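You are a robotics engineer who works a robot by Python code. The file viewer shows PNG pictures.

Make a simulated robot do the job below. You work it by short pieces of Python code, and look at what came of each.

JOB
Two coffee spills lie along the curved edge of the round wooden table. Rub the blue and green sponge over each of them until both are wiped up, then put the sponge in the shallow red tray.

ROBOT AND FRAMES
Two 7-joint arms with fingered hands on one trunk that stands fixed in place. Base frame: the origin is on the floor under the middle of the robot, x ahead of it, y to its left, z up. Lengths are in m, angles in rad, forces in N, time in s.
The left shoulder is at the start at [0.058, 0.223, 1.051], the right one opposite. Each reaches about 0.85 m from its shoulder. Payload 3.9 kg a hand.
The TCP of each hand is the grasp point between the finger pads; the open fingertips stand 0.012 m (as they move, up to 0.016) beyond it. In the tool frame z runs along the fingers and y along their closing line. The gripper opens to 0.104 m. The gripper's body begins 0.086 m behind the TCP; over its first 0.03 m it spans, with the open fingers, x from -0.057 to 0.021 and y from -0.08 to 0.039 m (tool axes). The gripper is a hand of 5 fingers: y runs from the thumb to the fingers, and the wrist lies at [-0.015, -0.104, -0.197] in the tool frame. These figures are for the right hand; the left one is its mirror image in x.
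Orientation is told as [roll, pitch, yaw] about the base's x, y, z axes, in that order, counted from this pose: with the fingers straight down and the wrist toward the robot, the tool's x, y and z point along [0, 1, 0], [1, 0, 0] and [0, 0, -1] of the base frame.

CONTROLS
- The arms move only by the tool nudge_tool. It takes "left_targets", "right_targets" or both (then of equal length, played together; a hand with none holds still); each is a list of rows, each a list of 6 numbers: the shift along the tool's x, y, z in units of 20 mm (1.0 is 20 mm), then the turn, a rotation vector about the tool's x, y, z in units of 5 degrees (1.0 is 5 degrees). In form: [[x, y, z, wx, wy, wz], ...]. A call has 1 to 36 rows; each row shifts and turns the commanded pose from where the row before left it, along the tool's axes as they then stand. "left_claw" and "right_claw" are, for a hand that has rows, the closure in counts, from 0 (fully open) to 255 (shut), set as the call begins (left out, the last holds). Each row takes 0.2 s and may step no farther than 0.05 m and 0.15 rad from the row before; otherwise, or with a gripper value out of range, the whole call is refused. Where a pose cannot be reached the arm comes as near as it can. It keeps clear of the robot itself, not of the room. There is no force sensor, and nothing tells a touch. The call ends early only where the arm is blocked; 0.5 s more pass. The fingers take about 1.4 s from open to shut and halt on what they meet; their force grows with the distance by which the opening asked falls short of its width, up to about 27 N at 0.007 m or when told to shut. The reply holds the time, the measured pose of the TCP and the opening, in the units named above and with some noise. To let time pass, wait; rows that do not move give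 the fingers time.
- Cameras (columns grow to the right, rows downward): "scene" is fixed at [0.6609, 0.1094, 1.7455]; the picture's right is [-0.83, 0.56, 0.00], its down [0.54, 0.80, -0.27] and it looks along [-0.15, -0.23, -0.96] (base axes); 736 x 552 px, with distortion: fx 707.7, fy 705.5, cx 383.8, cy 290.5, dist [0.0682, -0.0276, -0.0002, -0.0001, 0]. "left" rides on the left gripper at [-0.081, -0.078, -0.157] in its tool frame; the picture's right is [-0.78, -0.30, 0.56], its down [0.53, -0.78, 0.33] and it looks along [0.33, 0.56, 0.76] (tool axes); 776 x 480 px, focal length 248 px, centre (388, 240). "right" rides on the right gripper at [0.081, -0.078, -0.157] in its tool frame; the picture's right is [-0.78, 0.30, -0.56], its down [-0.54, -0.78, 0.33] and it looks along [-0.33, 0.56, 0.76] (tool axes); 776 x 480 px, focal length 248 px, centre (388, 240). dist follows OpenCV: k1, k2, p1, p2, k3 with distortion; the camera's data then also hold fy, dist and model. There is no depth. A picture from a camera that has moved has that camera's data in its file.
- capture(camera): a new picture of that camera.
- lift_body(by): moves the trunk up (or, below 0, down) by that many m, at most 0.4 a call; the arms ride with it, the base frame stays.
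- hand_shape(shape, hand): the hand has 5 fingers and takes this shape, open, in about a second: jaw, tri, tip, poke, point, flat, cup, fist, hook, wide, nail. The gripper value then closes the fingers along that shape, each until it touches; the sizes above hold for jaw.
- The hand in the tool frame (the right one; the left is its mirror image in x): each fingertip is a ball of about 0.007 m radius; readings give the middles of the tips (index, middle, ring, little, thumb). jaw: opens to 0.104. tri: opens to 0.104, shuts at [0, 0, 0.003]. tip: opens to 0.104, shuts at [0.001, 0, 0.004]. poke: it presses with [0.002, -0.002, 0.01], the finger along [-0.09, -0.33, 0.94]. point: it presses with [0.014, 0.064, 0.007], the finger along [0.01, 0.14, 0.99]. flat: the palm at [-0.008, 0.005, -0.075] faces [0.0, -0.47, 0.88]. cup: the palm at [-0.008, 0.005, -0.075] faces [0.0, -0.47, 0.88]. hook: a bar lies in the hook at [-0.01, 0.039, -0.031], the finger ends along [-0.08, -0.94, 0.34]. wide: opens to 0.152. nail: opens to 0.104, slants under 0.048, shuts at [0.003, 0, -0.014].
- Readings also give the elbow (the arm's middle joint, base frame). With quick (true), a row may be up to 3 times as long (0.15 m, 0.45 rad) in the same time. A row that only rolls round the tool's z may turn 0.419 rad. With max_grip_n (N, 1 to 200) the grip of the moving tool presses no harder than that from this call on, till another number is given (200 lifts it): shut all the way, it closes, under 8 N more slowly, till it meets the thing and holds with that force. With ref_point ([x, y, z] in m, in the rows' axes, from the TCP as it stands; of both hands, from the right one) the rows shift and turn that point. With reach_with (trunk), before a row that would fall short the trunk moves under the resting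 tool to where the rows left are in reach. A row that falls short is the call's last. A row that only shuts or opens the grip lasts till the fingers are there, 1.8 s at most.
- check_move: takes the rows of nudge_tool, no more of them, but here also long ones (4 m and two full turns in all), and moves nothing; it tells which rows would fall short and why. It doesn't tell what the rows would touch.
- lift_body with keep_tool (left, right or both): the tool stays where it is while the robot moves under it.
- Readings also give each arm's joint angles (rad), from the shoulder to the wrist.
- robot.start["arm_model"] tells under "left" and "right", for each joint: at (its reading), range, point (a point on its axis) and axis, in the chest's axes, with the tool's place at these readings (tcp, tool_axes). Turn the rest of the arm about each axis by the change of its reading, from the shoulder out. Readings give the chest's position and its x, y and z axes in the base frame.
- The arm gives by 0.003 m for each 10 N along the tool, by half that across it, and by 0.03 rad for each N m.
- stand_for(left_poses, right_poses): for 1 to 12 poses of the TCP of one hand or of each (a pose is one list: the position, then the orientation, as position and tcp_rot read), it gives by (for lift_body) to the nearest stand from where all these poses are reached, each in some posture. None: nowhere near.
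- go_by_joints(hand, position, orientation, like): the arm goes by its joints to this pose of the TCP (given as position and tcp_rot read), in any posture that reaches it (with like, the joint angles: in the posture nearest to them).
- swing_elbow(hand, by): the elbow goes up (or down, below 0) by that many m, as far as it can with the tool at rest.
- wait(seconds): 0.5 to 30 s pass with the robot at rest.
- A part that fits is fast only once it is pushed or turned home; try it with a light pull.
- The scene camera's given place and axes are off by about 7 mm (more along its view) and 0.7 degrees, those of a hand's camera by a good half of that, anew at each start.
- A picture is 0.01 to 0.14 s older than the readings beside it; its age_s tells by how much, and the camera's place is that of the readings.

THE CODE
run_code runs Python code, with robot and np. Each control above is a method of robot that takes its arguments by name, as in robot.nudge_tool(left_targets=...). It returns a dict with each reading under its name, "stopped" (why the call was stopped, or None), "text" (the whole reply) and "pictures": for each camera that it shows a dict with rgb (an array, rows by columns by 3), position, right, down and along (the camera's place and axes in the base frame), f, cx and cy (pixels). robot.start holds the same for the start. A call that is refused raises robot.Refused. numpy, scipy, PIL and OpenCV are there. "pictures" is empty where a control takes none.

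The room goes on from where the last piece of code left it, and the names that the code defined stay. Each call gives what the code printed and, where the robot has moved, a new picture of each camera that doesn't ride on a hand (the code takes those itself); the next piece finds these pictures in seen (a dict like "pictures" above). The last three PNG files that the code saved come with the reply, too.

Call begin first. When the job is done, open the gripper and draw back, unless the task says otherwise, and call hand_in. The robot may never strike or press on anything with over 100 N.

Request:
begin()

```text
The code runs in /workdir/runs/start0.
t: 0.0
left_position: [0.5374, 0.0785, 1.0004]
left_tcp_rot: [0.002, 0.002, 0.002]
left_width: 0.1037
left_shape: jaw
left_fingertips: [[-0.0063, 0.0579, 0.0031], [0.0108, 0.0587, 0.0047], [0.029, 0.06, -0.0004], [0.043, 0.0565, -0.0185], [-0.0001, -0.0589, 0.0032]]
left_joint angles: [1.55, 0.342, -0.829, 1.81, 0.822, -2.012, 0.988]
left_elbow: [0.3715, 0.3187, 1.0044]
right_position: [0.4431, -0.2401, 1.0099]
right_tcp_rot: [-0.001, 0.004, -0.001]
right_width: 0.1038
right_shape: jaw
right_fingertips: [[0.0056, 0.0581, 0.0034], [-0.0115, 0.0593, 0.0039], [-0.0285, 0.0592, 0.0005], [-0.0436, 0.0573, -0.019], [0.0002, -0.0597, 0.0015]]
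right_joint angles: [1.452, 0.88, -0.585, 2.201, 1.206, -2.012, 0.953]
right_elbow: [0.2709, -0.4687, 1.0054]
trunk travel left (down, up): [-0.175, 0.216]
chest position: [0.021, -0.0015, 1.0565]
chest axes: [[0.9857, 0.0005, -0.1687], [-0.0004, 1.0, 0.0009], [0.1687, -0.0008, 0.9857]]
at 0 s; pictures: scene
```

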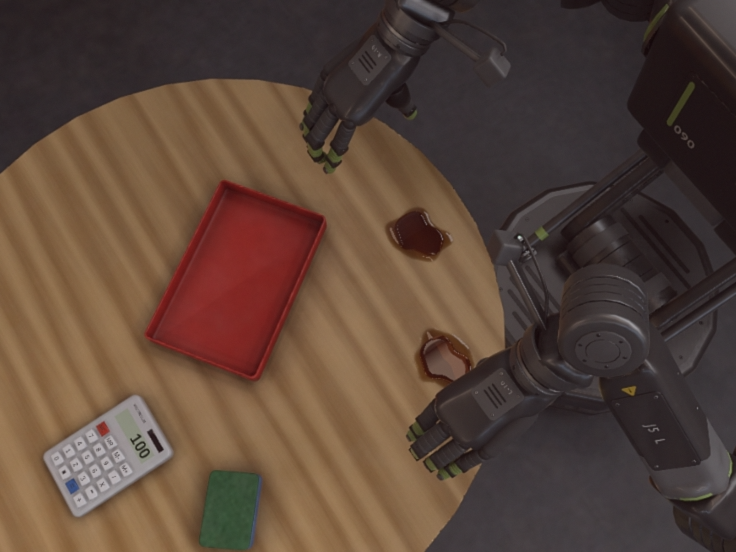

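```python
from PIL import Image
import cv2
print(robot.start.keys())
print(robot.start['arm_model'])
pics={}
for c in ['scene','left','right']:
    r=robot.capture(camera=c)
    p=r['pictures'][c]; pics[c]=p
    print(c,{k:v for k,v in p.items() if k!='rgb'})
    im=Image.fromarray(p['rgb']); im=im.resize((im.width*2,im.height*2),Image.LANCZOS); im.save(c+'.png')
print(r['text'])
```

```text
dict_keys(['stopped', 'text', 't', 'left_position', 'left_tcp_rot', 'left_width', 'left_shape', 'left_fingertips', 'left_joint angles', 'left_elbow', 'right_position', 'right_tcp_rot', 'right_width', 'right_shape', 'right_fingertips', 'right_joint angles', 'right_elbow', 'trunk travel left (down, up)', 'chest position', 'chest axes', 'pictures', 'arm_model'])
{'left': {'at': [1.55003, 0.34174, -0.8299, 1.80938, 0.8224, -2.01306, 0.98821], 'range': [[-1.15192, 2.96706], [-0.40143, 2.56563], [-2.56563, 2.56563], [0.03491, 2.51327], [-2.86234, 2.86234], [-2.00713, 2.00713], [-3.00197, 3.00197]], 'point': [[0.0377, 0.1545, 0.0002], [0.0377, 0.224, 0.0001], [0.1303, 0.2569, -0.0016], [0.3515, 0.3198, 0.0077], [0.3739, 0.2501, 0.074], [0.38, 0.095, 0.2089], [0.4201, 0.095, 0.1712]], 'axis': [[-0.0002, -1.0, 0.0009], [0.0187, 0.0009, 0.9998], [-0.9421, -0.335, 0.0179], [0.2123, -0.6366, -0.7414], [-0.0297, 0.7541, -0.6561], [-0.5713, -0.5514, -0.6079], [-0.7286, -0.0003, 0.685]], 'slides': [False, False, False, False, False, False, False], 'tcp': [0.5164, 0.0801, 0.0323], 'tool_axes': [[-0.0012, 1.0, -0.0008], [0.9855, 0.0013, 0.1697], [0.1697, -0.0006, -0.9855]]}, 'right': {'at': [1.45211, 0.88017, -0.58399, 2.20016, 1.20655, -2.01184, 0.95347], 'range': [[-1.15192, 2.96706], [-0.40143, 2.56563], [-2.56563, 2.56563], [0.03491, 2.51327], [-2.86234, 2.86234], [-2.00713, 2.00713], [-3.00197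, 3.00197]], 'point': [[0.0376, -0.1526, 0.0005], [0.0376, -0.2221, 0.0005], [0.0998, -0.2979, -0.0067], [0.2552, -0.4677, -0.0079], [0.2761, -0.4045, 0.0652], [0.2859, -0.2527, 0.2035], [0.326, -0.2528, 0.1659]], 'axis': [[-0.0002, -1.0, 0.0009], [-0.1162, -0.0009, -0.9932], [0.6325, -0.7711, -0.0734], [-0.5747, -0.5307, 0.6229], [0.0474, 0.7383, 0.6728], [0.5586, -0.578, 0.5948], [0.7286, -0.0008, -0.685]], 'slides': [False, False, False, False, False, False, False], 'tcp': [0.4223, -0.2379, 0.0269], 'tool_axes': [[-0.0002, 1.0, -0.0014], [0.9855, 0.0004, 0.1696], [0.1696, -0.0013, -0.9855]]}}
scene {'position': array([0.6609, 0.1094, 1.7455]), 'right': array([-0.8281,  0.5606,  0.    ]), 'down': array([ 0.5393,  0.7965, -0.2733]), 'along': array([-0.1532, -0.2263, -0.9619]), 'f': 707.7, 'cx': 383.8, 'cy': 290.5, 'fy': 705.5, 'dist': array([ 0.0682, -0.0276, -0.0002, -0.0001,  0.    ]), 'model': 'radial', 'age_s': 0.028}
left {'position': array([ 0.4592, -0.0026,  1.1586]), 'right': array([-0.2953, -0.7764, -0.5567]), 'down': array([-0.7776,  0.5339, -0.332 ]), 'along': array([ 0.5549,  0.3349, -0.7615]), 'f': 247.8, 'cx': 388.0, 'cy': 240.0, 'age_s': 0.045}
right {'position': array([ 0.3662, -0.1573,  1.1672]), 'right': array([ 0.2974, -0.7773,  0.5545]), 'down': array([-0.7773, -0.5343, -0.3321]), 'along': array([ 0.5545, -0.3322, -0.7631]), 'f': 247.8, 'cx': 388.0, 'cy': 240.0, 'age_s': 0.054}
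taken
at 0 s; pictures: scene.png, left.png, right.png
```

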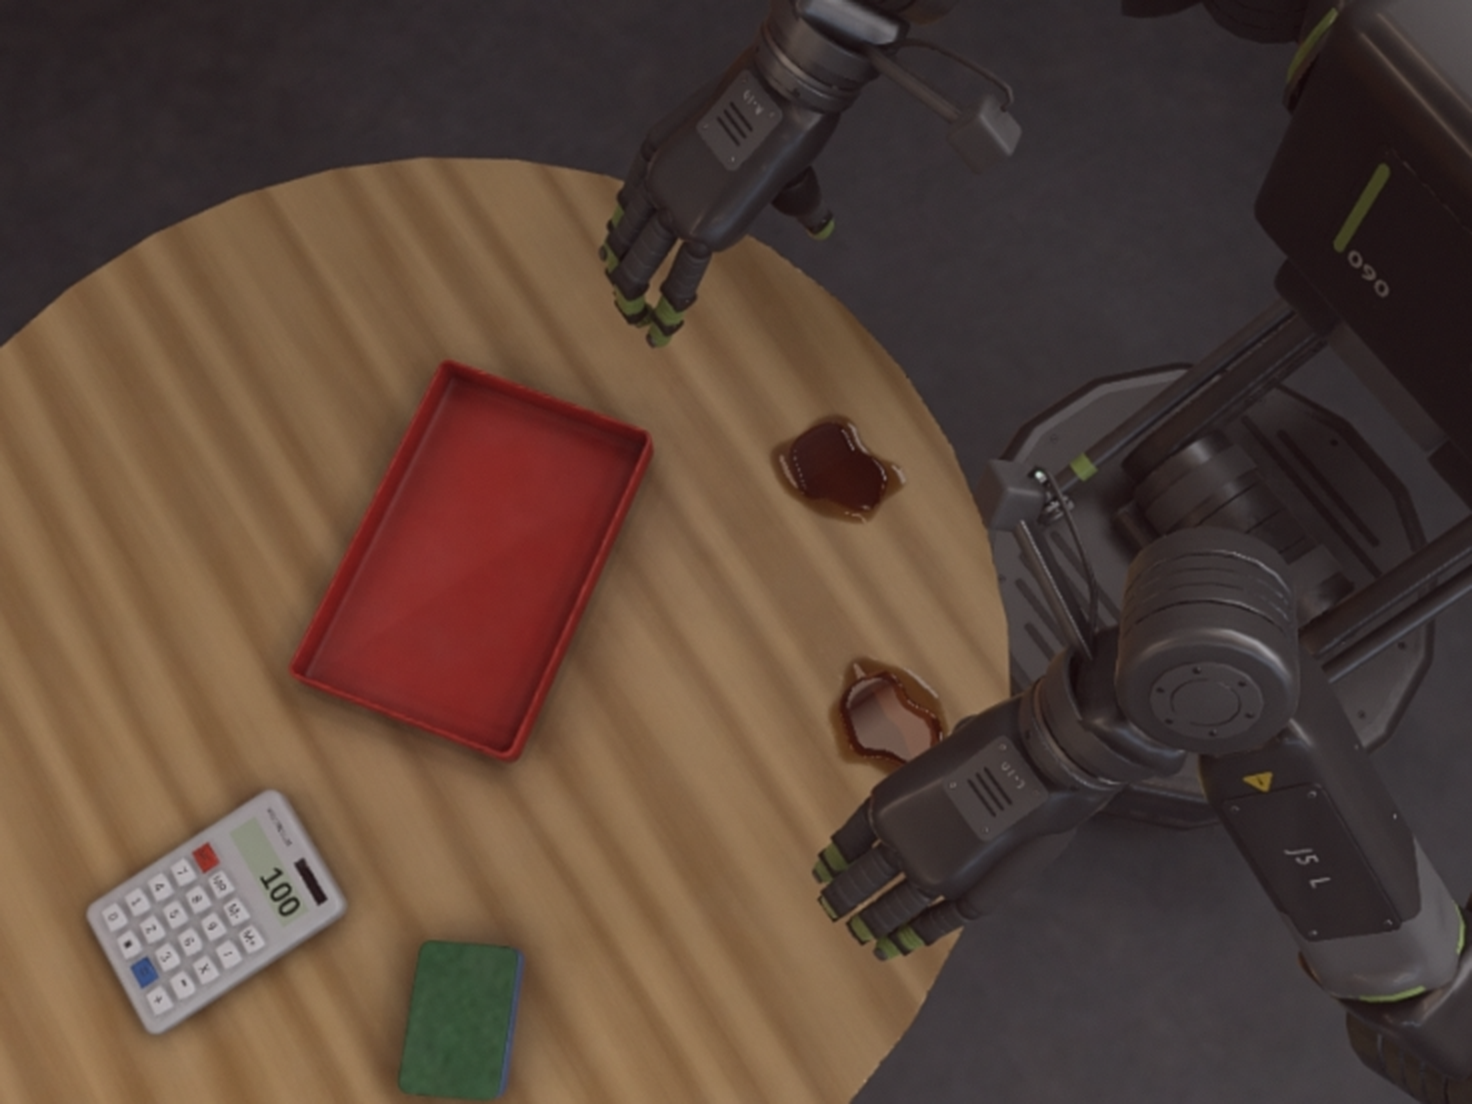

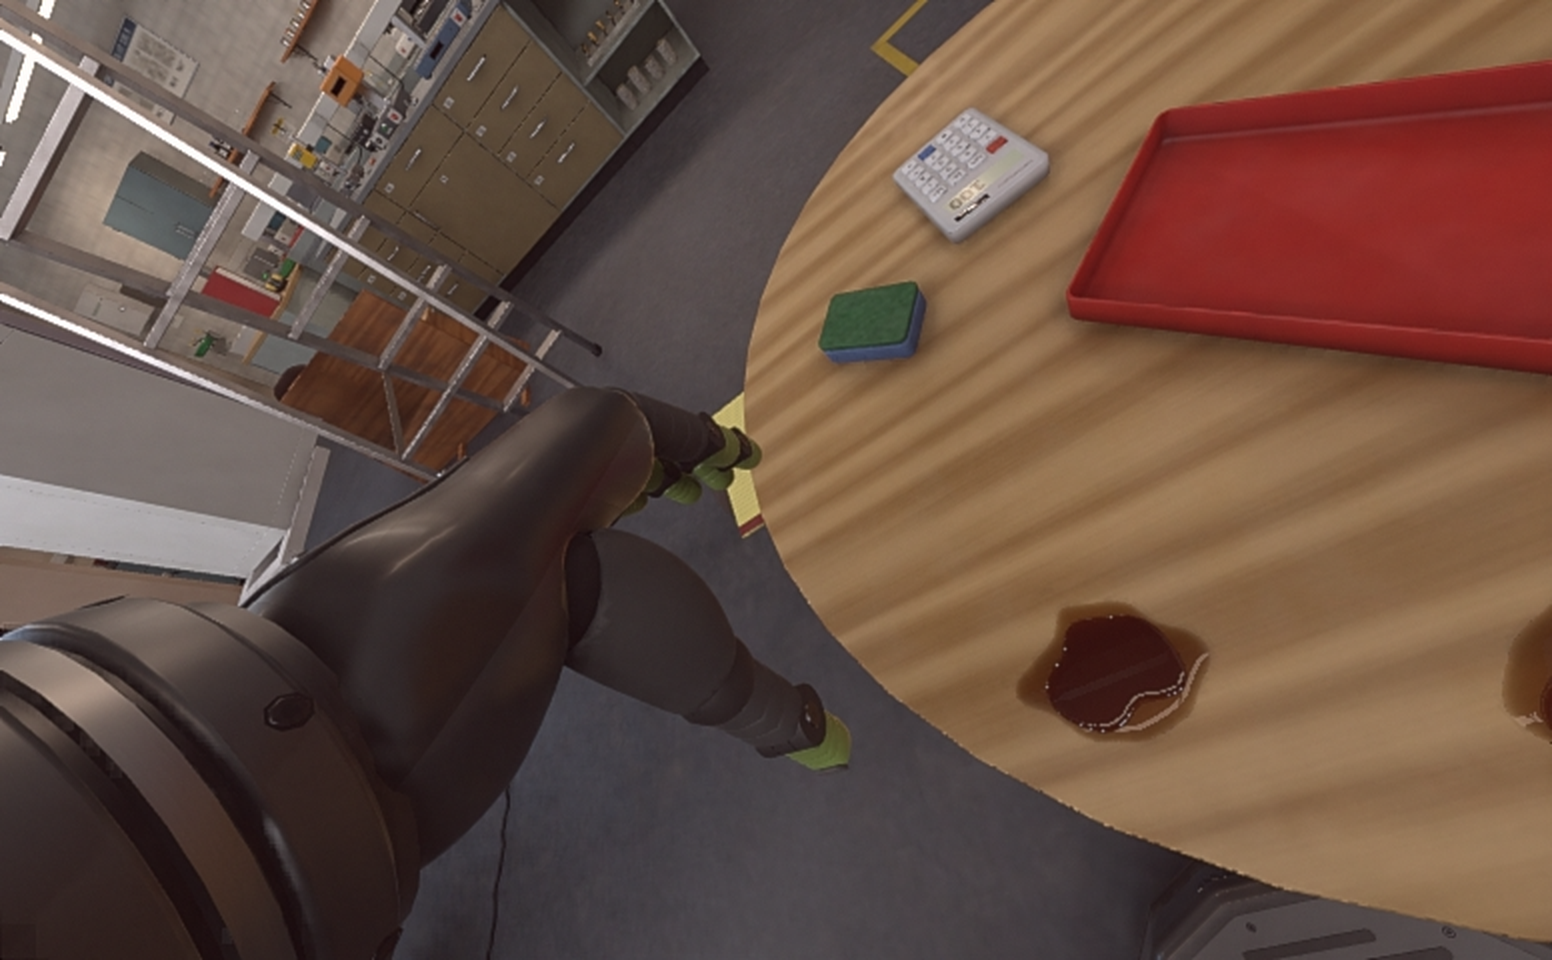

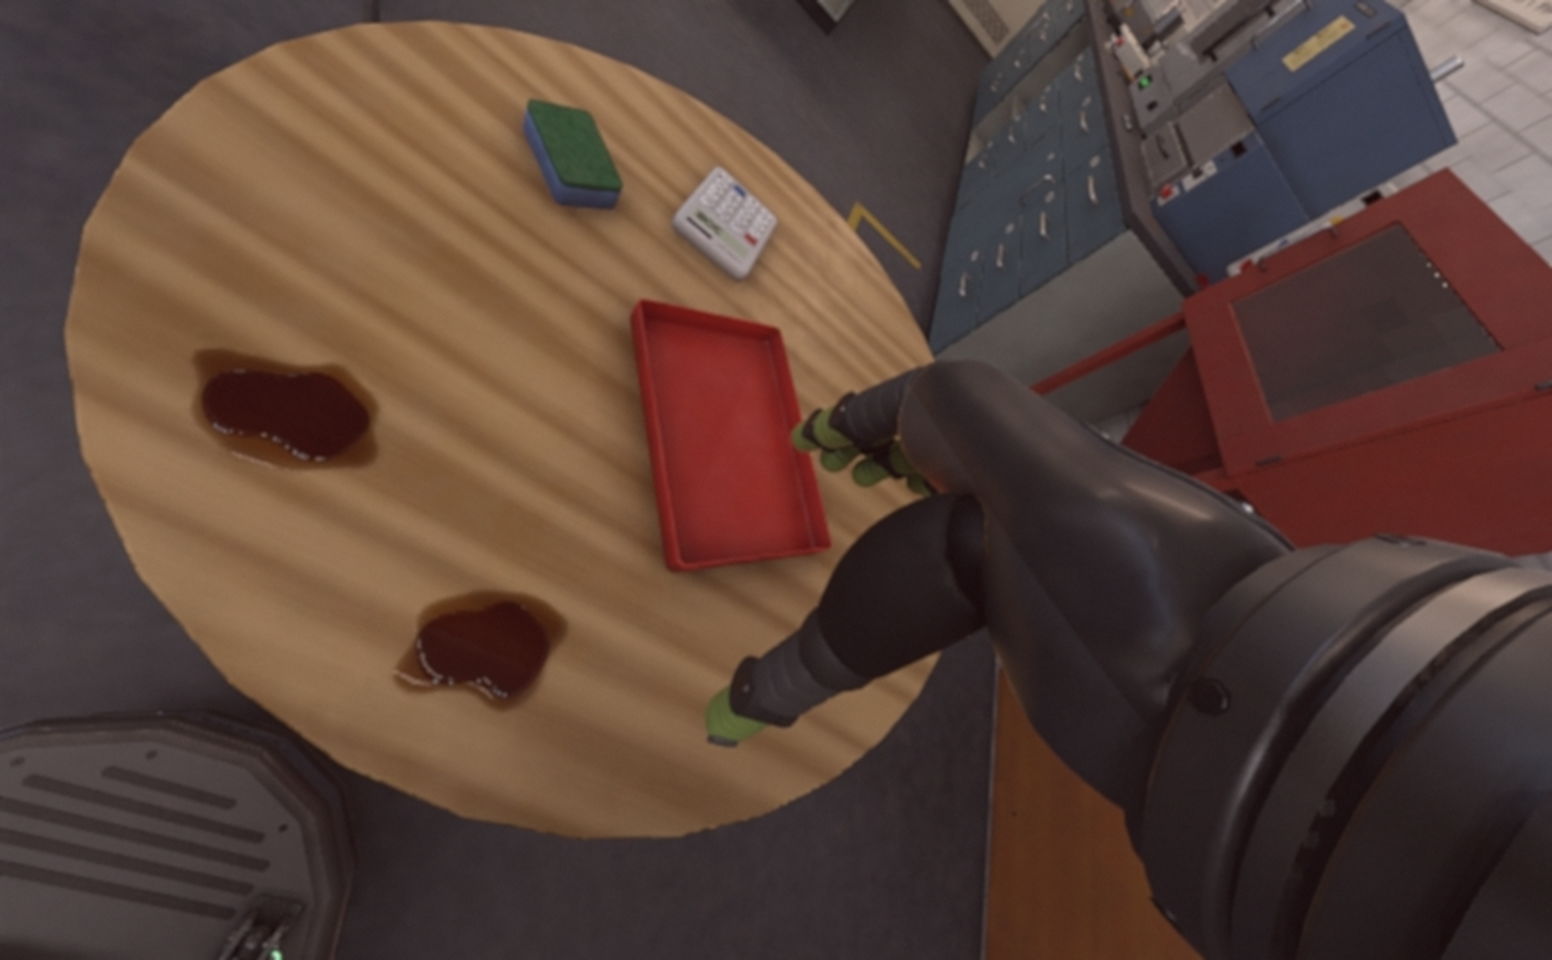

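```python
def ray(p,u,v):
    f=p['f']; fy=p.get('fy',f)
    if 'dist' in p and p['dist'] is not None:
        K=np.array([[f,0,p['cx']],[0,fy,p['cy']],[0,0,1]])
        x,y=cv2.undistortPoints(np.array([[[u,v]]],float),K,np.array(p['dist'],float))[0,0]
    else:
        x=(u-p['cx'])/f; y=(v-p['cy'])/fy
    d=np.array(p['along'])+x*np.array(p['right'])+y*np.array(p['down'])
    return np.array(p['position'],float),d/np.linalg.norm(d)
def onz(p,u,v,z):
    o,d=ray(p,u,v); return o+d*(z-o[2])/d[2]
def tri(obs):
    A=np.zeros((3,3));b=np.zeros(3);rs=[]
    for p,u,v in obs:
        o,d=ray(p,u,v);M=np.eye(3)-np.outer(d,d);A+=M;b+=M@o;rs.append((o,M))
    X=np.linalg.solve(A,b)
    return X,[round(float(np.linalg.norm(M@(X-o))),4) for o,M in rs]
def proj(p,X):
    d=np.array(X)-p['position']; z=d@p['along']; x=d@p['right']/z; y=d@p['down']/z
    if 'dist' in p and p['dist'] is not None:
        k=p['dist']; r2=x*x+y*y; s=1+k[0]*r2+k[1]*r2*r2; x*=s;y*=s
    return np.array([p['cx']+p['f']*x,p['cy']+p.get('fy',p['f'])*y])
np.set_printoptions(precision=4,suppress=True)
S,L,R_=pics['scene'],pics['left'],pics['right']
def o2(p,u,v): return (p,(u-.5)/2,(v-.5)/2)
print('trayC',tri([o2(S,515,757),o2(L,1070,296),o2(R_,640,303)]))
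print('trayD',tri([o2(S,293,671),o2(L,1165,112),o2(R_,778,329)]))
print('trayB',tri([o2(S,650,435),o2(R_,674,567)]))
print('trayA',tri([o2(S,445,364),o2(R_,828,545)]))
print('sp1',tri([o2(S,423,941),o2(L,916,282),o2(R_,621,188)]))
print('sp2',tri([o2(S,519,949),o2(L,906,342),o2(R_,563,184)]))
print('sp3',tri([o2(S,499,1099),o2(L,820,350),o2(R_,527,100)]))
print('sp4',tri([o2(S,400,1093),o2(L,832,295),o2(R_,588,111)]))
print('calc red',tri([o2(S,205,857),o2(L,996,144),o2(R_,751,239)]))
print('calc blue',tri([o2(S,144,971),o2(L,927,152),o2(R_,739,191)]))
print('spill1',tri([o2(S,838,468),o2(R_,484,650)]))
print('spill1 tip',tri([o2(S,905,480),o2(R_,394,677)]))
print('spill2',tri([o2(S,890,718),o2(L,1115,673),o2(R_,285,412)]))
print('spill2 tip',tri([o2(S,857,658),o2(L,1209,653),o2(R_,375,463)]))
for c,box in [('scene',(180,440,290,552)),('left',(390,120,480,200)),('right',(245,35,325,115))]:
    im=Image.fromarray(pics[c]['rgb']).crop(box); im.resize((im.width*8,im.height*8),Image.BICUBIC).save(c+'.png')
```

```text
trayC (array([ 0.7192, -0.1197,  0.7876]), [0.0101, 0.0077, 0.0045])
trayD (array([ 0.81  , -0.2525,  0.794 ]), [0.0093, 0.0089, 0.0032])
trayB (array([ 0.5155, -0.2649,  0.7734]), [0.0038, 0.0038])
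trayA (array([ 0.6099, -0.393 ,  0.7889]), [0.0069, 0.0069])
sp1 (array([ 0.8302, -0.0435,  0.7903]), [0.0042, 0.0057, 0.0026])
sp2 (array([ 0.7826, -0.0056,  0.7862]), [0.0051, 0.0065, 0.0043])
sp3 (array([0.8402, 0.0665, 0.7889]), [0.0044, 0.0057, 0.0045])
sp4 (array([0.8886, 0.028 , 0.7921]), [0.0049, 0.0057, 0.0028])
calc red (array([ 0.9224, -0.176 ,  0.7817]), [0.007, 0.007, 0.0033])
calc blue (array([ 0.9896, -0.1333,  0.7776]), [0.0062, 0.0071, 0.0028])
spill1 (array([ 0.4059, -0.1758,  0.7315]), [0.0022, 0.0022])
spill1 tip (array([ 0.3705, -0.1378,  0.7352]), [0.0017, 0.0017])
spill2 (array([0.4828, 0.0058, 0.7565]), [0.006, 0.0087, 0.0034])
spill2 tip (array([ 0.4775, -0.0463,  0.7516]), [0.0066, 0.0109, 0.0067])
at 0 s; pictures: scene.png, left.png, right.png
```

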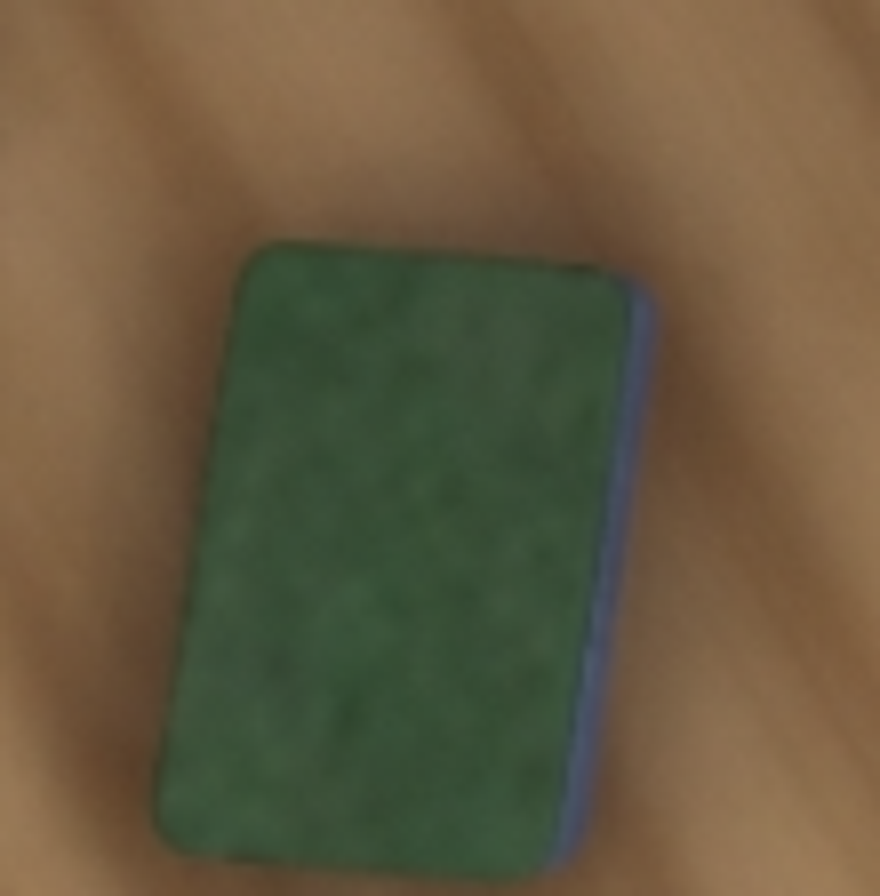

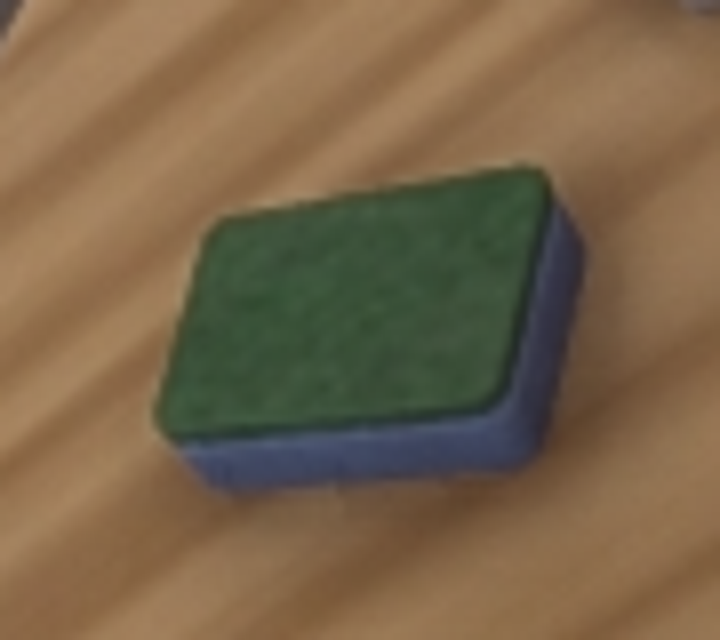

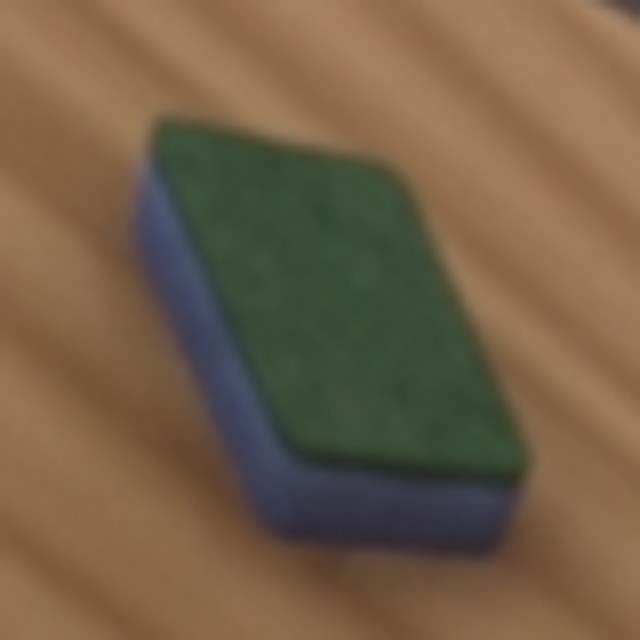

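```python
from scipy.spatial.transform import Rotation as Rot
R0=np.array([[0,1,0],[1,0,0],[0,0,-1.]]).T
def Rof(rpy): return Rot.from_euler('xyz',rpy).as_matrix()@R0
def rpyof(R): return Rot.from_matrix(R@R0.T).as_euler('xyz')
def state():
    return robot.capture(camera='scene')
print(state().keys())
for yaw in [-0.67]:
  for pitch in [0,-0.2,-0.4]:
    Rm=Rot.from_euler('z',yaw).as_matrix()@Rot.from_euler('y',pitch).as_matrix()@R0
    rp=list(rpyof(Rm))
    for poses in ([[0.835,0.011,0.777]+rp],[[0.835,0.011,0.777]+rp,[0.835,0.011,0.88]+rp],[[0.48,0.0,0.777]+rp,[0.41,-0.17,0.777]+rp],[[0.835,0.011,0.777]+rp,[0.48,0.0,0.777]+rp,[0.41,-0.17,0.777]+rp,[0.66,-0.26,0.78]+rp]):
        print(pitch,len(poses),robot.stand_for(left_poses=poses)['text'])
```

```text
dict_keys(['stopped', 'text', 'taken', 'pictures'])
0 1 by: None
0 2 by: None
0 2 by: 0.0
0 4 by: None
-0.2 1 by: None
-0.2 2 by: None
-0.2 2 by: 0.0
-0.2 4 by: None
-0.4 1 by: None
-0.4 2 by: None
-0.4 2 by: 0.0
-0.4 4 by: None
at 0 s; pictures: scene
```

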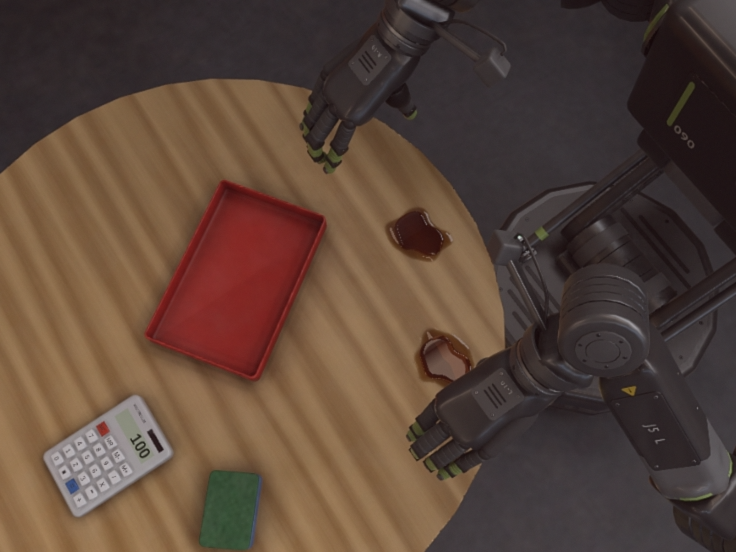

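```python
def Ryp(yaw,pitch=0,roll=0): return Rot.from_euler('z',yaw).as_matrix()@Rot.from_euler('y',pitch).as_matrix()@Rot.from_euler('x',roll).as_matrix()@R0
def pose(p,Rm): return [float(x) for x in p]+[float(x) for x in rpyof(Rm)]
for hand in ['left','right']:
  for yaw in [-0.67,-0.3,0,0.4,0.9]:
    out=[]
    for pitch in [0,-0.3,-0.6,-0.9]:
        r=robot.stand_for(**{hand+'_poses':[pose([0.835,0.011,0.777],Ryp(yaw,pitch))]})
        out.append(r['by'])
    print(hand,yaw,out)
for x in [0.6,0.65,0.7,0.75,0.8]:
    print(x,[robot.stand_for(left_poses=[pose([x,0.011,0.777],Ryp(-0.67,pi))])['by'] for pi in [0,-.3,-.6]])
```

```text
left -0.67 [None, None, -0.1, -0.1]
left -0.3 [None, None, -0.1, -0.1]
left 0 [None, None, -0.1, -0.1]
left 0.4 [None, None, None, None]
left 0.9 [None, None, None, None]
right -0.67 [None, None, None, None]
right -0.3 [None, None, None, None]
right 0 [None, None, -0.1, -0.1]
right 0.4 [None, None, -0.1, -0.1]
right 0.9 [None, None, None, None]
0.6 [0.0, 0.0, 0.0]
0.65 [-0.1, 0.0, 0.0]
0.7 [-0.1, -0.1, -0.1]
0.75 [-0.1, -0.1, -0.1]
0.8 [None, -0.1, -0.1]
at 0 s; pictures: scene
```

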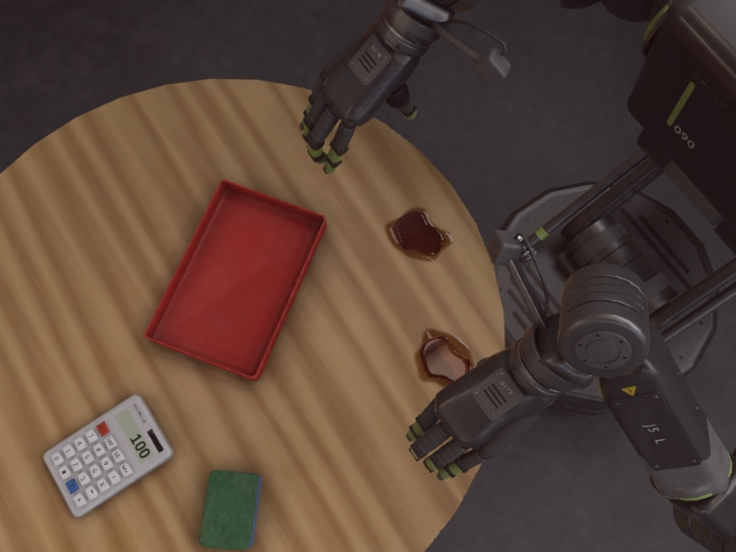

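```python
r=robot.lift_body(by=-0.1)
print(r['text'])
last=r
```

```text
t: 1.8
left_position: [0.5345, 0.0779, 0.9027]
left_tcp_rot: [0.004, -0.005, 0.003]
left_width: 0.1037
left_shape: jaw
left_fingertips: [[-0.0063, 0.0579, 0.0031], [0.0108, 0.0587, 0.0047], [0.029, 0.06, -0.0004], [0.043, 0.0565, -0.0185], [-0.0001, -0.0589, 0.0032]]
left_joint angles: [1.892, 0.435, -0.953, 1.96, 1.059, -2.021, 1.21]
left_elbow: [0.4113, 0.3484, 0.9369]
right_position: [0.4409, -0.2412, 0.9123]
right_tcp_rot: [0.005, -0.004, 0.0]
right_width: 0.1038
right_shape: jaw
right_fingertips: [[0.0056, 0.0581, 0.0034], [-0.0115, 0.0593, 0.0039], [-0.0285, 0.0592, 0.0005], [-0.0436, 0.0573, -0.019], [0.0002, -0.0597, 0.0015]]
right_joint angles: [1.791, 0.984, -0.63, 2.313, 1.424, -2.016, 1.101]
right_elbow: [0.2991, -0.4877, 0.9233]
trunk travel left (down, up): [-0.075, 0.316]
chest position: [0.0714, -0.0012, 0.944]
chest axes: [[0.939, 0.0003, -0.344], [0.0, 1.0, 0.0009], [0.344, -0.0009, 0.939]]
at 2 s; pictures: scene
```

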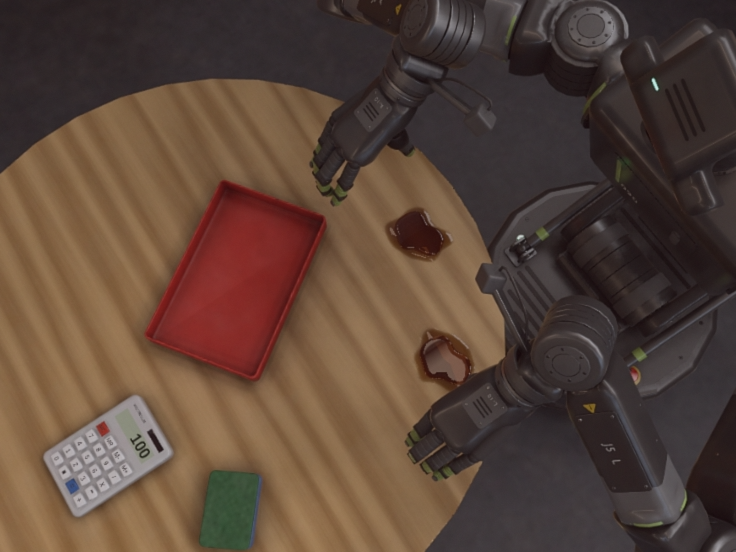

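```python
U=0.02; A5=np.deg2rad(5)
def cur(hand,r=None):
    r=r or last
    return np.array(r[hand+'_position']),Rof(r[hand+'_tcp_rot'])
def rows_between(p0,Ra,p1,Rb,step=0.03,astep=0.1,n=None):
    p0=np.array(p0,float);p1=np.array(p1,float)
    rv=Rot.from_matrix(Ra.T@Rb).as_rotvec()
    if n is None: n=max(1,int(np.ceil(max(np.linalg.norm(p1-p0)/step,np.linalg.norm(rv)/astep)-1e-9)))
    rows=[];Rc=Ra.copy()
    for i in range(n):
        d=Rc.T@((p1-p0)/n)
        rows.append([float(x) for x in d/U]+[float(x) for x in rv/n/A5])
        Rc=Rc@Rot.from_rotvec(rv/n).as_matrix()
    return rows
def path_rows(p,Rm,wps,step=0.03,astep=0.1):
    rows=[]
    for q,Rq in wps:
        rows+=rows_between(p,Rm,q,Rq,step,astep); p,Rm=np.array(q,float),Rq
    return rows
def chk(hand,wps,step=0.05,astep=0.15):
    p,Rm=cur(hand)
    return robot.check_move(**{hand+'_targets':path_rows(p,Rm,wps,step,astep)})
for pitch in [0,-0.2,-0.3,-0.4,-0.5]:
    Rm=Ryp(-0.67,pitch)
    r=chk('left',[([0.835,0.011,0.86],Rm),([0.835,0.011,0.777],Rm)])
    print(pitch,r['text'])
for pitch,roll in [(0,0.6),(-0.15,0.6),(-0.15,0.4),(-.2,0.8)]:
    Rm=Ryp(-0.67,pitch,roll)
    print('wrist',Rm@np.array([-0.015,-0.104,-0.197]))
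    r=chk('right',[([0.835,0.011,0.86],Rm),([0.835,0.011,0.777],Rm)])
    print(pitch,roll,r['text'])
```

```text
0 left hand would fall short: row 6, 7 (row 6: the arm is stretched; short by 0.004 m and 0.0 rad; no clear posture reaches the last pose from here; it does with the tool turned by [0.052, -0.524, 0.0] rad about the base axes; with reach_with the robot looks for a place from which the rows are in reach)
left fingertips at the last pose, as now bent (base frame): [[0.877, -0.029, 0.771], [0.889, -0.017, 0.77], [0.9, -0.004, 0.774], [0.907, 0.01, 0.792], [0.79, 0.048, 0.772]]
-0.2 left hand would fall short: row 7 (row 7: the arm is stretched; short by 0.015 m and 0.035 rad; the last pose is in reach with the trunk moved by -0.05 m; with reach_with the robot looks for a place from which the rows are in reach)
left fingertips at the last pose, as now bent (base frame): [[0.877, -0.029, 0.782], [0.889, -0.017, 0.782], [0.899, -0.004, 0.786], [0.904, 0.012, 0.804], [0.791, 0.047, 0.76]]
-0.3 every row is in reach
left fingertips at the last pose, as now bent (base frame): [[0.876, -0.028, 0.788], [0.888, -0.016, 0.787], [0.898, -0.002, 0.791], [0.901, 0.015, 0.809], [0.792, 0.046, 0.755]]
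-0.4 every row is in reach
left fingertips at the last pose, as now bent (base frame): [[0.875, -0.027, 0.794], [0.887, -0.015, 0.793], [0.897, -0.001, 0.797], [0.898, 0.017, 0.813], [0.794, 0.045, 0.749]]
-0.5 every row is in reach
left fingertips at the last pose, as now bent (base frame): [[0.873, -0.026, 0.799], [0.885, -0.013, 0.799], [0.895, 0.001, 0.802], [0.895, 0.02, 0.818], [0.796, 0.043, 0.744]]
wrist [-0.1583 -0.0323  0.1541]
0 0.6 every row is in reach
right fingertips at the last pose, as now bent (base frame): [[0.885, -0.018, 0.774], [0.878, -0.029, 0.763], [0.868, -0.042, 0.757], [0.852, -0.059, 0.765], [0.79, 0.05, 0.771]]
wrist [-0.1754 -0.0187  0.1368]
-0.15 0.6 every row is in reach
right fingertips at the last pose, as now bent (base frame): [[0.885, -0.018, 0.782], [0.879, -0.03, 0.772], [0.869, -0.043, 0.766], [0.853, -0.059, 0.773], [0.791, 0.05, 0.762]]
wrist [-0.1574  0.0092  0.1581]
-0.15 0.4 every row is in reach
right fingertips at the last pose, as now bent (base frame): [[0.885, -0.018, 0.781], [0.877, -0.031, 0.774], [0.867, -0.045, 0.771], [0.851, -0.059, 0.783], [0.791, 0.049, 0.762]]
wrist [-0.1938 -0.0401  0.1033]
-0.2 0.8 every row is in reach
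right fingertips at the last pose, as now bent (base frame): [[0.884, -0.017, 0.787], [0.88, -0.028, 0.775], [0.872, -0.041, 0.765], [0.855, -0.058, 0.768], [0.792, 0.049, 0.76]]
at 2 s; pictures: scene
```

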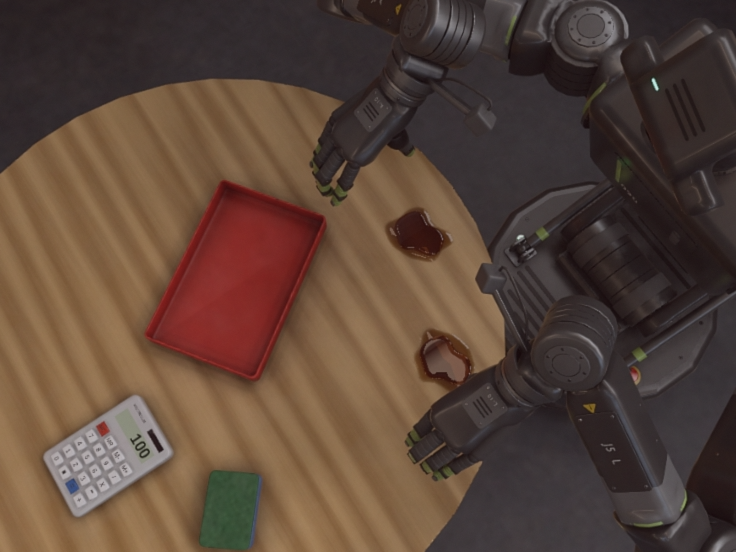

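```python
def show(r,hand):
    print(hand,'pos',r[hand+'_position'],'rot',r[hand+'_tcp_rot'],'w',r[hand+'_width'],'q',r[hand+'_joint angles'],'elb',r[hand+'_elbow'],'stop',r['stopped'],'t',r['t'])
cmd={}
def move(hand,wps,step=0.03,astep=0.1,claw=None,from_cmd=False,verbose=True,**kw):
    global last
    p,Rm=cmd[hand] if from_cmd else cur(hand)
    rows=path_rows(p,Rm,wps,step,astep)
    for i in range(0,len(rows),36):
        a={hand+'_targets':rows[i:i+36]}
        if claw is not None: a[hand+'_claw']=claw
        r=robot.nudge_tool(**a,**kw); last=r
        if r['stopped']: print(r['text']); break
    cmd[hand]=(np.array(wps[-1][0],float),wps[-1][1])
    if verbose:
        show(r,hand)
        q,Rq=cur(hand); print('   err',q-cmd[hand][0],Rot.from_matrix(Rq@cmd[hand][1].T).as_rotvec())
    return r
shots=[]
def snap(c,name=None,scale=2):
    p=robot.capture(camera=c)['pictures'][c]
    p=dict(p); p['cam']=c; shots.append(p)
    if name:
        im=Image.fromarray(p['rgb']); im.resize((im.width*scale,im.height*scale),Image.LANCZOS).save(name+'.png')
    return p
for c in pics: 
    pics[c]=dict(pics[c]); pics[c]['cam']=c
L1=snap('left'); R1=snap('right')
r=move('left',[([0.66,0.10,0.92],Ryp(-0.4,-0.1))])
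print(r['text'])
L2=snap('left','a')
r=move('left',[([0.76,0.07,0.88],Ryp(-0.67,-0.25))])
L3=snap('left','b')
```

```text
left pos [0.6637, 0.1014, 0.9155] rot [-0.007, -0.093, -0.403] w 0.1037 q [1.932, 0.518, -1.004, 1.534, 1.159, -1.499, 0.508] elb [0.4037, 0.3727, 0.9413] stop None t 3.5
   err [ 0.0037  0.0014 -0.0045] [-0.0037  0.0092 -0.0037]
t: 3.5
left_position: [0.6637, 0.1014, 0.9155]
left_tcp_rot: [-0.007, -0.093, -0.403]
left_width: 0.1037
left_shape: jaw
left_fingertips: [[-0.0063, 0.0579, 0.0031], [0.0108, 0.0587, 0.0047], [0.029, 0.06, -0.0004], [0.043, 0.0565, -0.0185], [-0.0001, -0.0589, 0.0032]]
left_joint angles: [1.932, 0.518, -1.004, 1.534, 1.159, -1.499, 0.508]
left_elbow: [0.4037, 0.3727, 0.9413]
right_position: [0.4442, -0.2391, 0.9098]
right_tcp_rot: [0.002, 0.0, 0.0]
right_width: 0.1038
right_shape: jaw
right_fingertips: [[0.0056, 0.0581, 0.0034], [-0.0115, 0.0593, 0.0039], [-0.0285, 0.0592, 0.0005], [-0.0436, 0.0573, -0.019], [0.0002, -0.0597, 0.0015]]
right_joint angles: [1.798, 0.981, -0.628, 2.311, 1.428, -2.021, 1.101]
right_elbow: [0.298, -0.4869, 0.9225]
left joints allow a turn about the tool's z of: [1.571, -2.094]
trunk travel left (down, up): [-0.075, 0.316]
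chest position: [0.0738, -0.0006, 0.9414]
chest axes: [[0.9369, 0.0002, -0.3497], [0.0, 1.0, 0.0006], [0.3497, -0.0006, 0.9369]]
left pos [0.7588, 0.0695, 0.8832] rot [0.0, -0.252, -0.666] w 0.1037 q [1.841, 0.365, -0.949, 1.133, 1.225, -1.162, -0.012] elb [0.4192, 0.3244, 0.913] stop None t 5.4
   err [-0.0012 -0.0005  0.0032] [-0.0012 -0.0016  0.004 ]
at 5 s; pictures: scene, a.png, b.png
```

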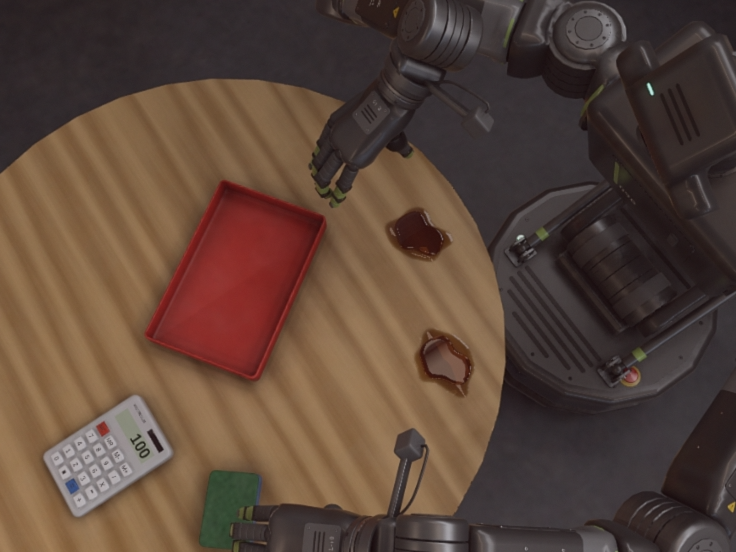

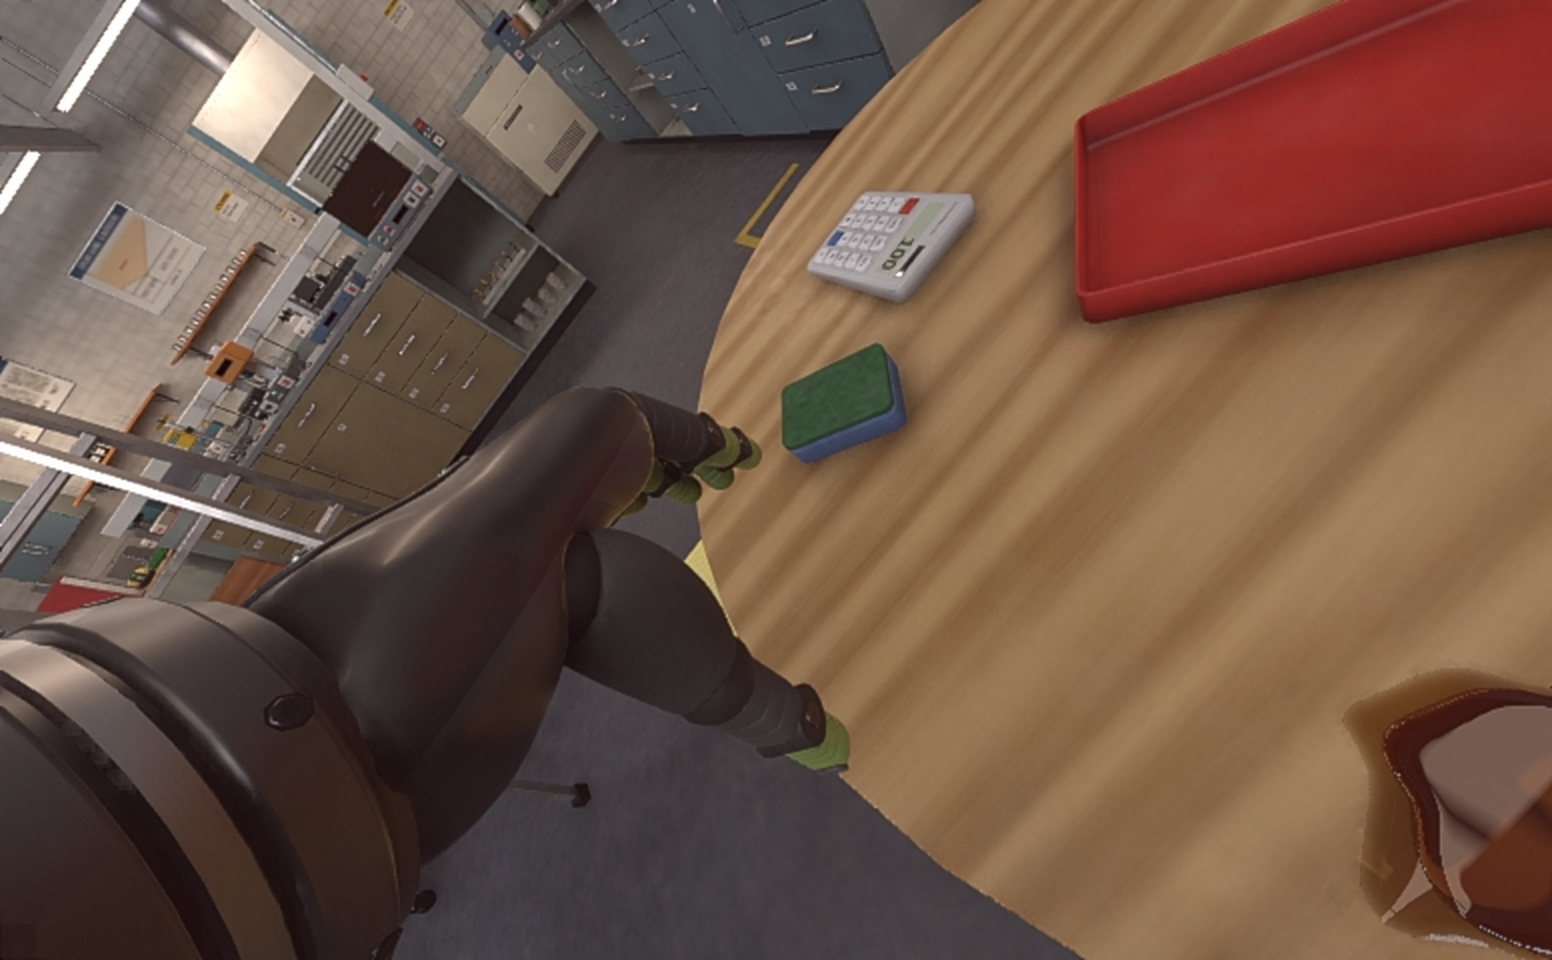

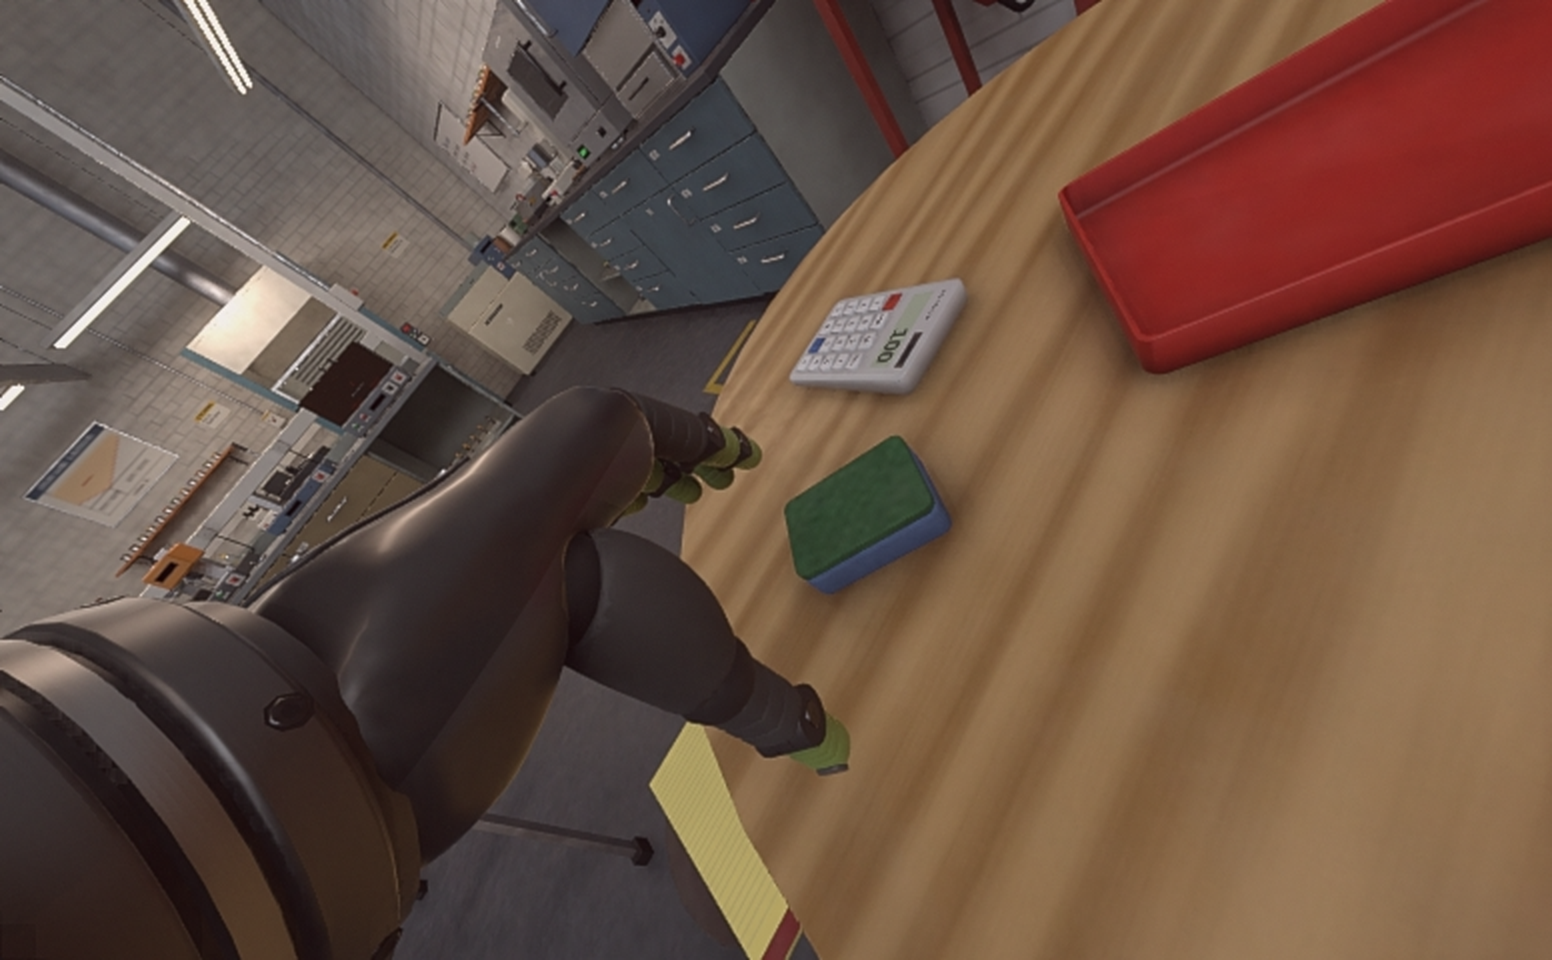

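```python
r=robot.lift_body(by=-0.06,keep_tool='both'); print(r['text']); last=r
r=robot.wait(seconds=1); last=r; show(r,'left'); show(r,'right'); print(r['chest position'],r['chest axes'])
L4=snap('left'); R4=snap('right','b'); S4=snap('scene')
for pitch,roll in [(0,0),(-0.05,0),(-0.1,0),(-0.15,0),(-0.2,0),(-0.1,-0.1),(-0.1,0.1),(0,0.15),(0,-0.15)]:
    Rm=Ryp(-0.67,pitch,roll)
    r=chk('left',[([0.835,0.011,0.83],Rm),([0.835,0.011,0.777],Rm)],step=0.02)
    print(pitch,roll,r['text'].split('\n')[0][:200])
```

```text
t: 7.3
left_position: [0.7588, 0.0709, 0.8825]
left_tcp_rot: [0.006, -0.256, -0.667]
left_width: 0.1037
left_shape: jaw
left_fingertips: [[-0.0063, 0.0579, 0.0031], [0.0108, 0.0587, 0.0047], [0.029, 0.06, -0.0004], [0.043, 0.0565, -0.0185], [-0.0001, -0.0589, 0.0032]]
left_joint angles: [2.098, 0.375, -0.899, 1.203, 1.243, -1.314, 0.068]
left_elbow: [0.4507, 0.3288, 0.8751]
right_position: [0.4422, -0.2396, 0.9107]
right_tcp_rot: [0.002, 0.0, 0.0]
right_width: 0.1038
right_shape: jaw
right_fingertips: [[0.0056, 0.0581, 0.0034], [-0.0115, 0.0593, 0.0039], [-0.0285, 0.0592, 0.0005], [-0.0436, 0.0573, -0.019], [0.0002, -0.0597, 0.0015]]
right_joint angles: [2.419, 1.019, -0.881, 2.19, 1.707, -2.014, 1.15]
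right_elbow: [0.3111, -0.4943, 0.927]
trunk travel left (down, up): [-0.015, 0.376]
chest position: [0.1099, -0.0016, 0.867]
chest axes: [[0.8797, 0.0004, -0.4755], [0.0001, 1.0, 0.0009], [0.4755, -0.0008, 0.8797]]
left pos [0.7579, 0.0709, 0.8839] rot [0.006, -0.254, -0.667] w 0.1037 q [2.096, 0.375, -0.899, 1.201, 1.243, -1.314, 0.068] elb [0.4507, 0.3288, 0.8751] stop None t 8.3
right pos [0.4432, -0.2401, 0.9103] rot [0.002, 0.001, 0.0] w 0.1038 q [2.419, 1.019, -0.881, 2.19, 1.705, -2.014, 1.15] elb [0.3121, -0.4935, 0.9273] stop None t 8.3
[0.1102, -0.0015, 0.8668] [[0.8795, 0.0004, -0.476], [0.0, 1.0, 0.0008], [0.476, -0.0007, 0.8795]]
0 0 left hand would fall short: row 5, 6 (row 5: the arm is stretched; short by 0.007 m and 0.017 rad; no clear posture reaches the last pose from here; it does with the tool turned by [0.052, -0.524, 0.0
-0.05 0 left hand would fall short: row 6 (row 6: the arm is stretched; short by 0.018 m and 0.035 rad; no clear posture reaches the last pose from here; it does with the tool turned by [0.052, -0.524, 0.017]
-0.1 0 left hand would fall short: row 6 (row 6: the arm is stretched; short by 0.008 m and 0.017 rad; another posture of the arm reaches the last pose; with reach_with the robot looks for a place from which
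-0.15 0 every row is in reach
-0.2 0 every row is in reach
-0.1 -0.1 left hand would fall short: row 6 (row 6: the arm is stretched; short by 0.017 m and 0.035 rad; no clear posture reaches the last pose from here; it does with the tool turned by [0.035, -0.262, 0.035]
-0.1 0.1 every row is in reach
0 0.15 left hand would fall short: row 6 (row 6: joint 4 at its end (1 is at the shoulder); short by 0.016 m and 0.035 rad; no clear posture reaches the last pose from here; it does with the tool turned by [
0 -0.15 left hand would fall short: row 5, 6 (row 5: the arm is stretched; short by 0.015 m and 0.035 rad; no clear posture reaches the last pose from here; it does with the tool turned by [0.07, -0.524, 0.05
at 8 s; pictures: scene, b.png
```

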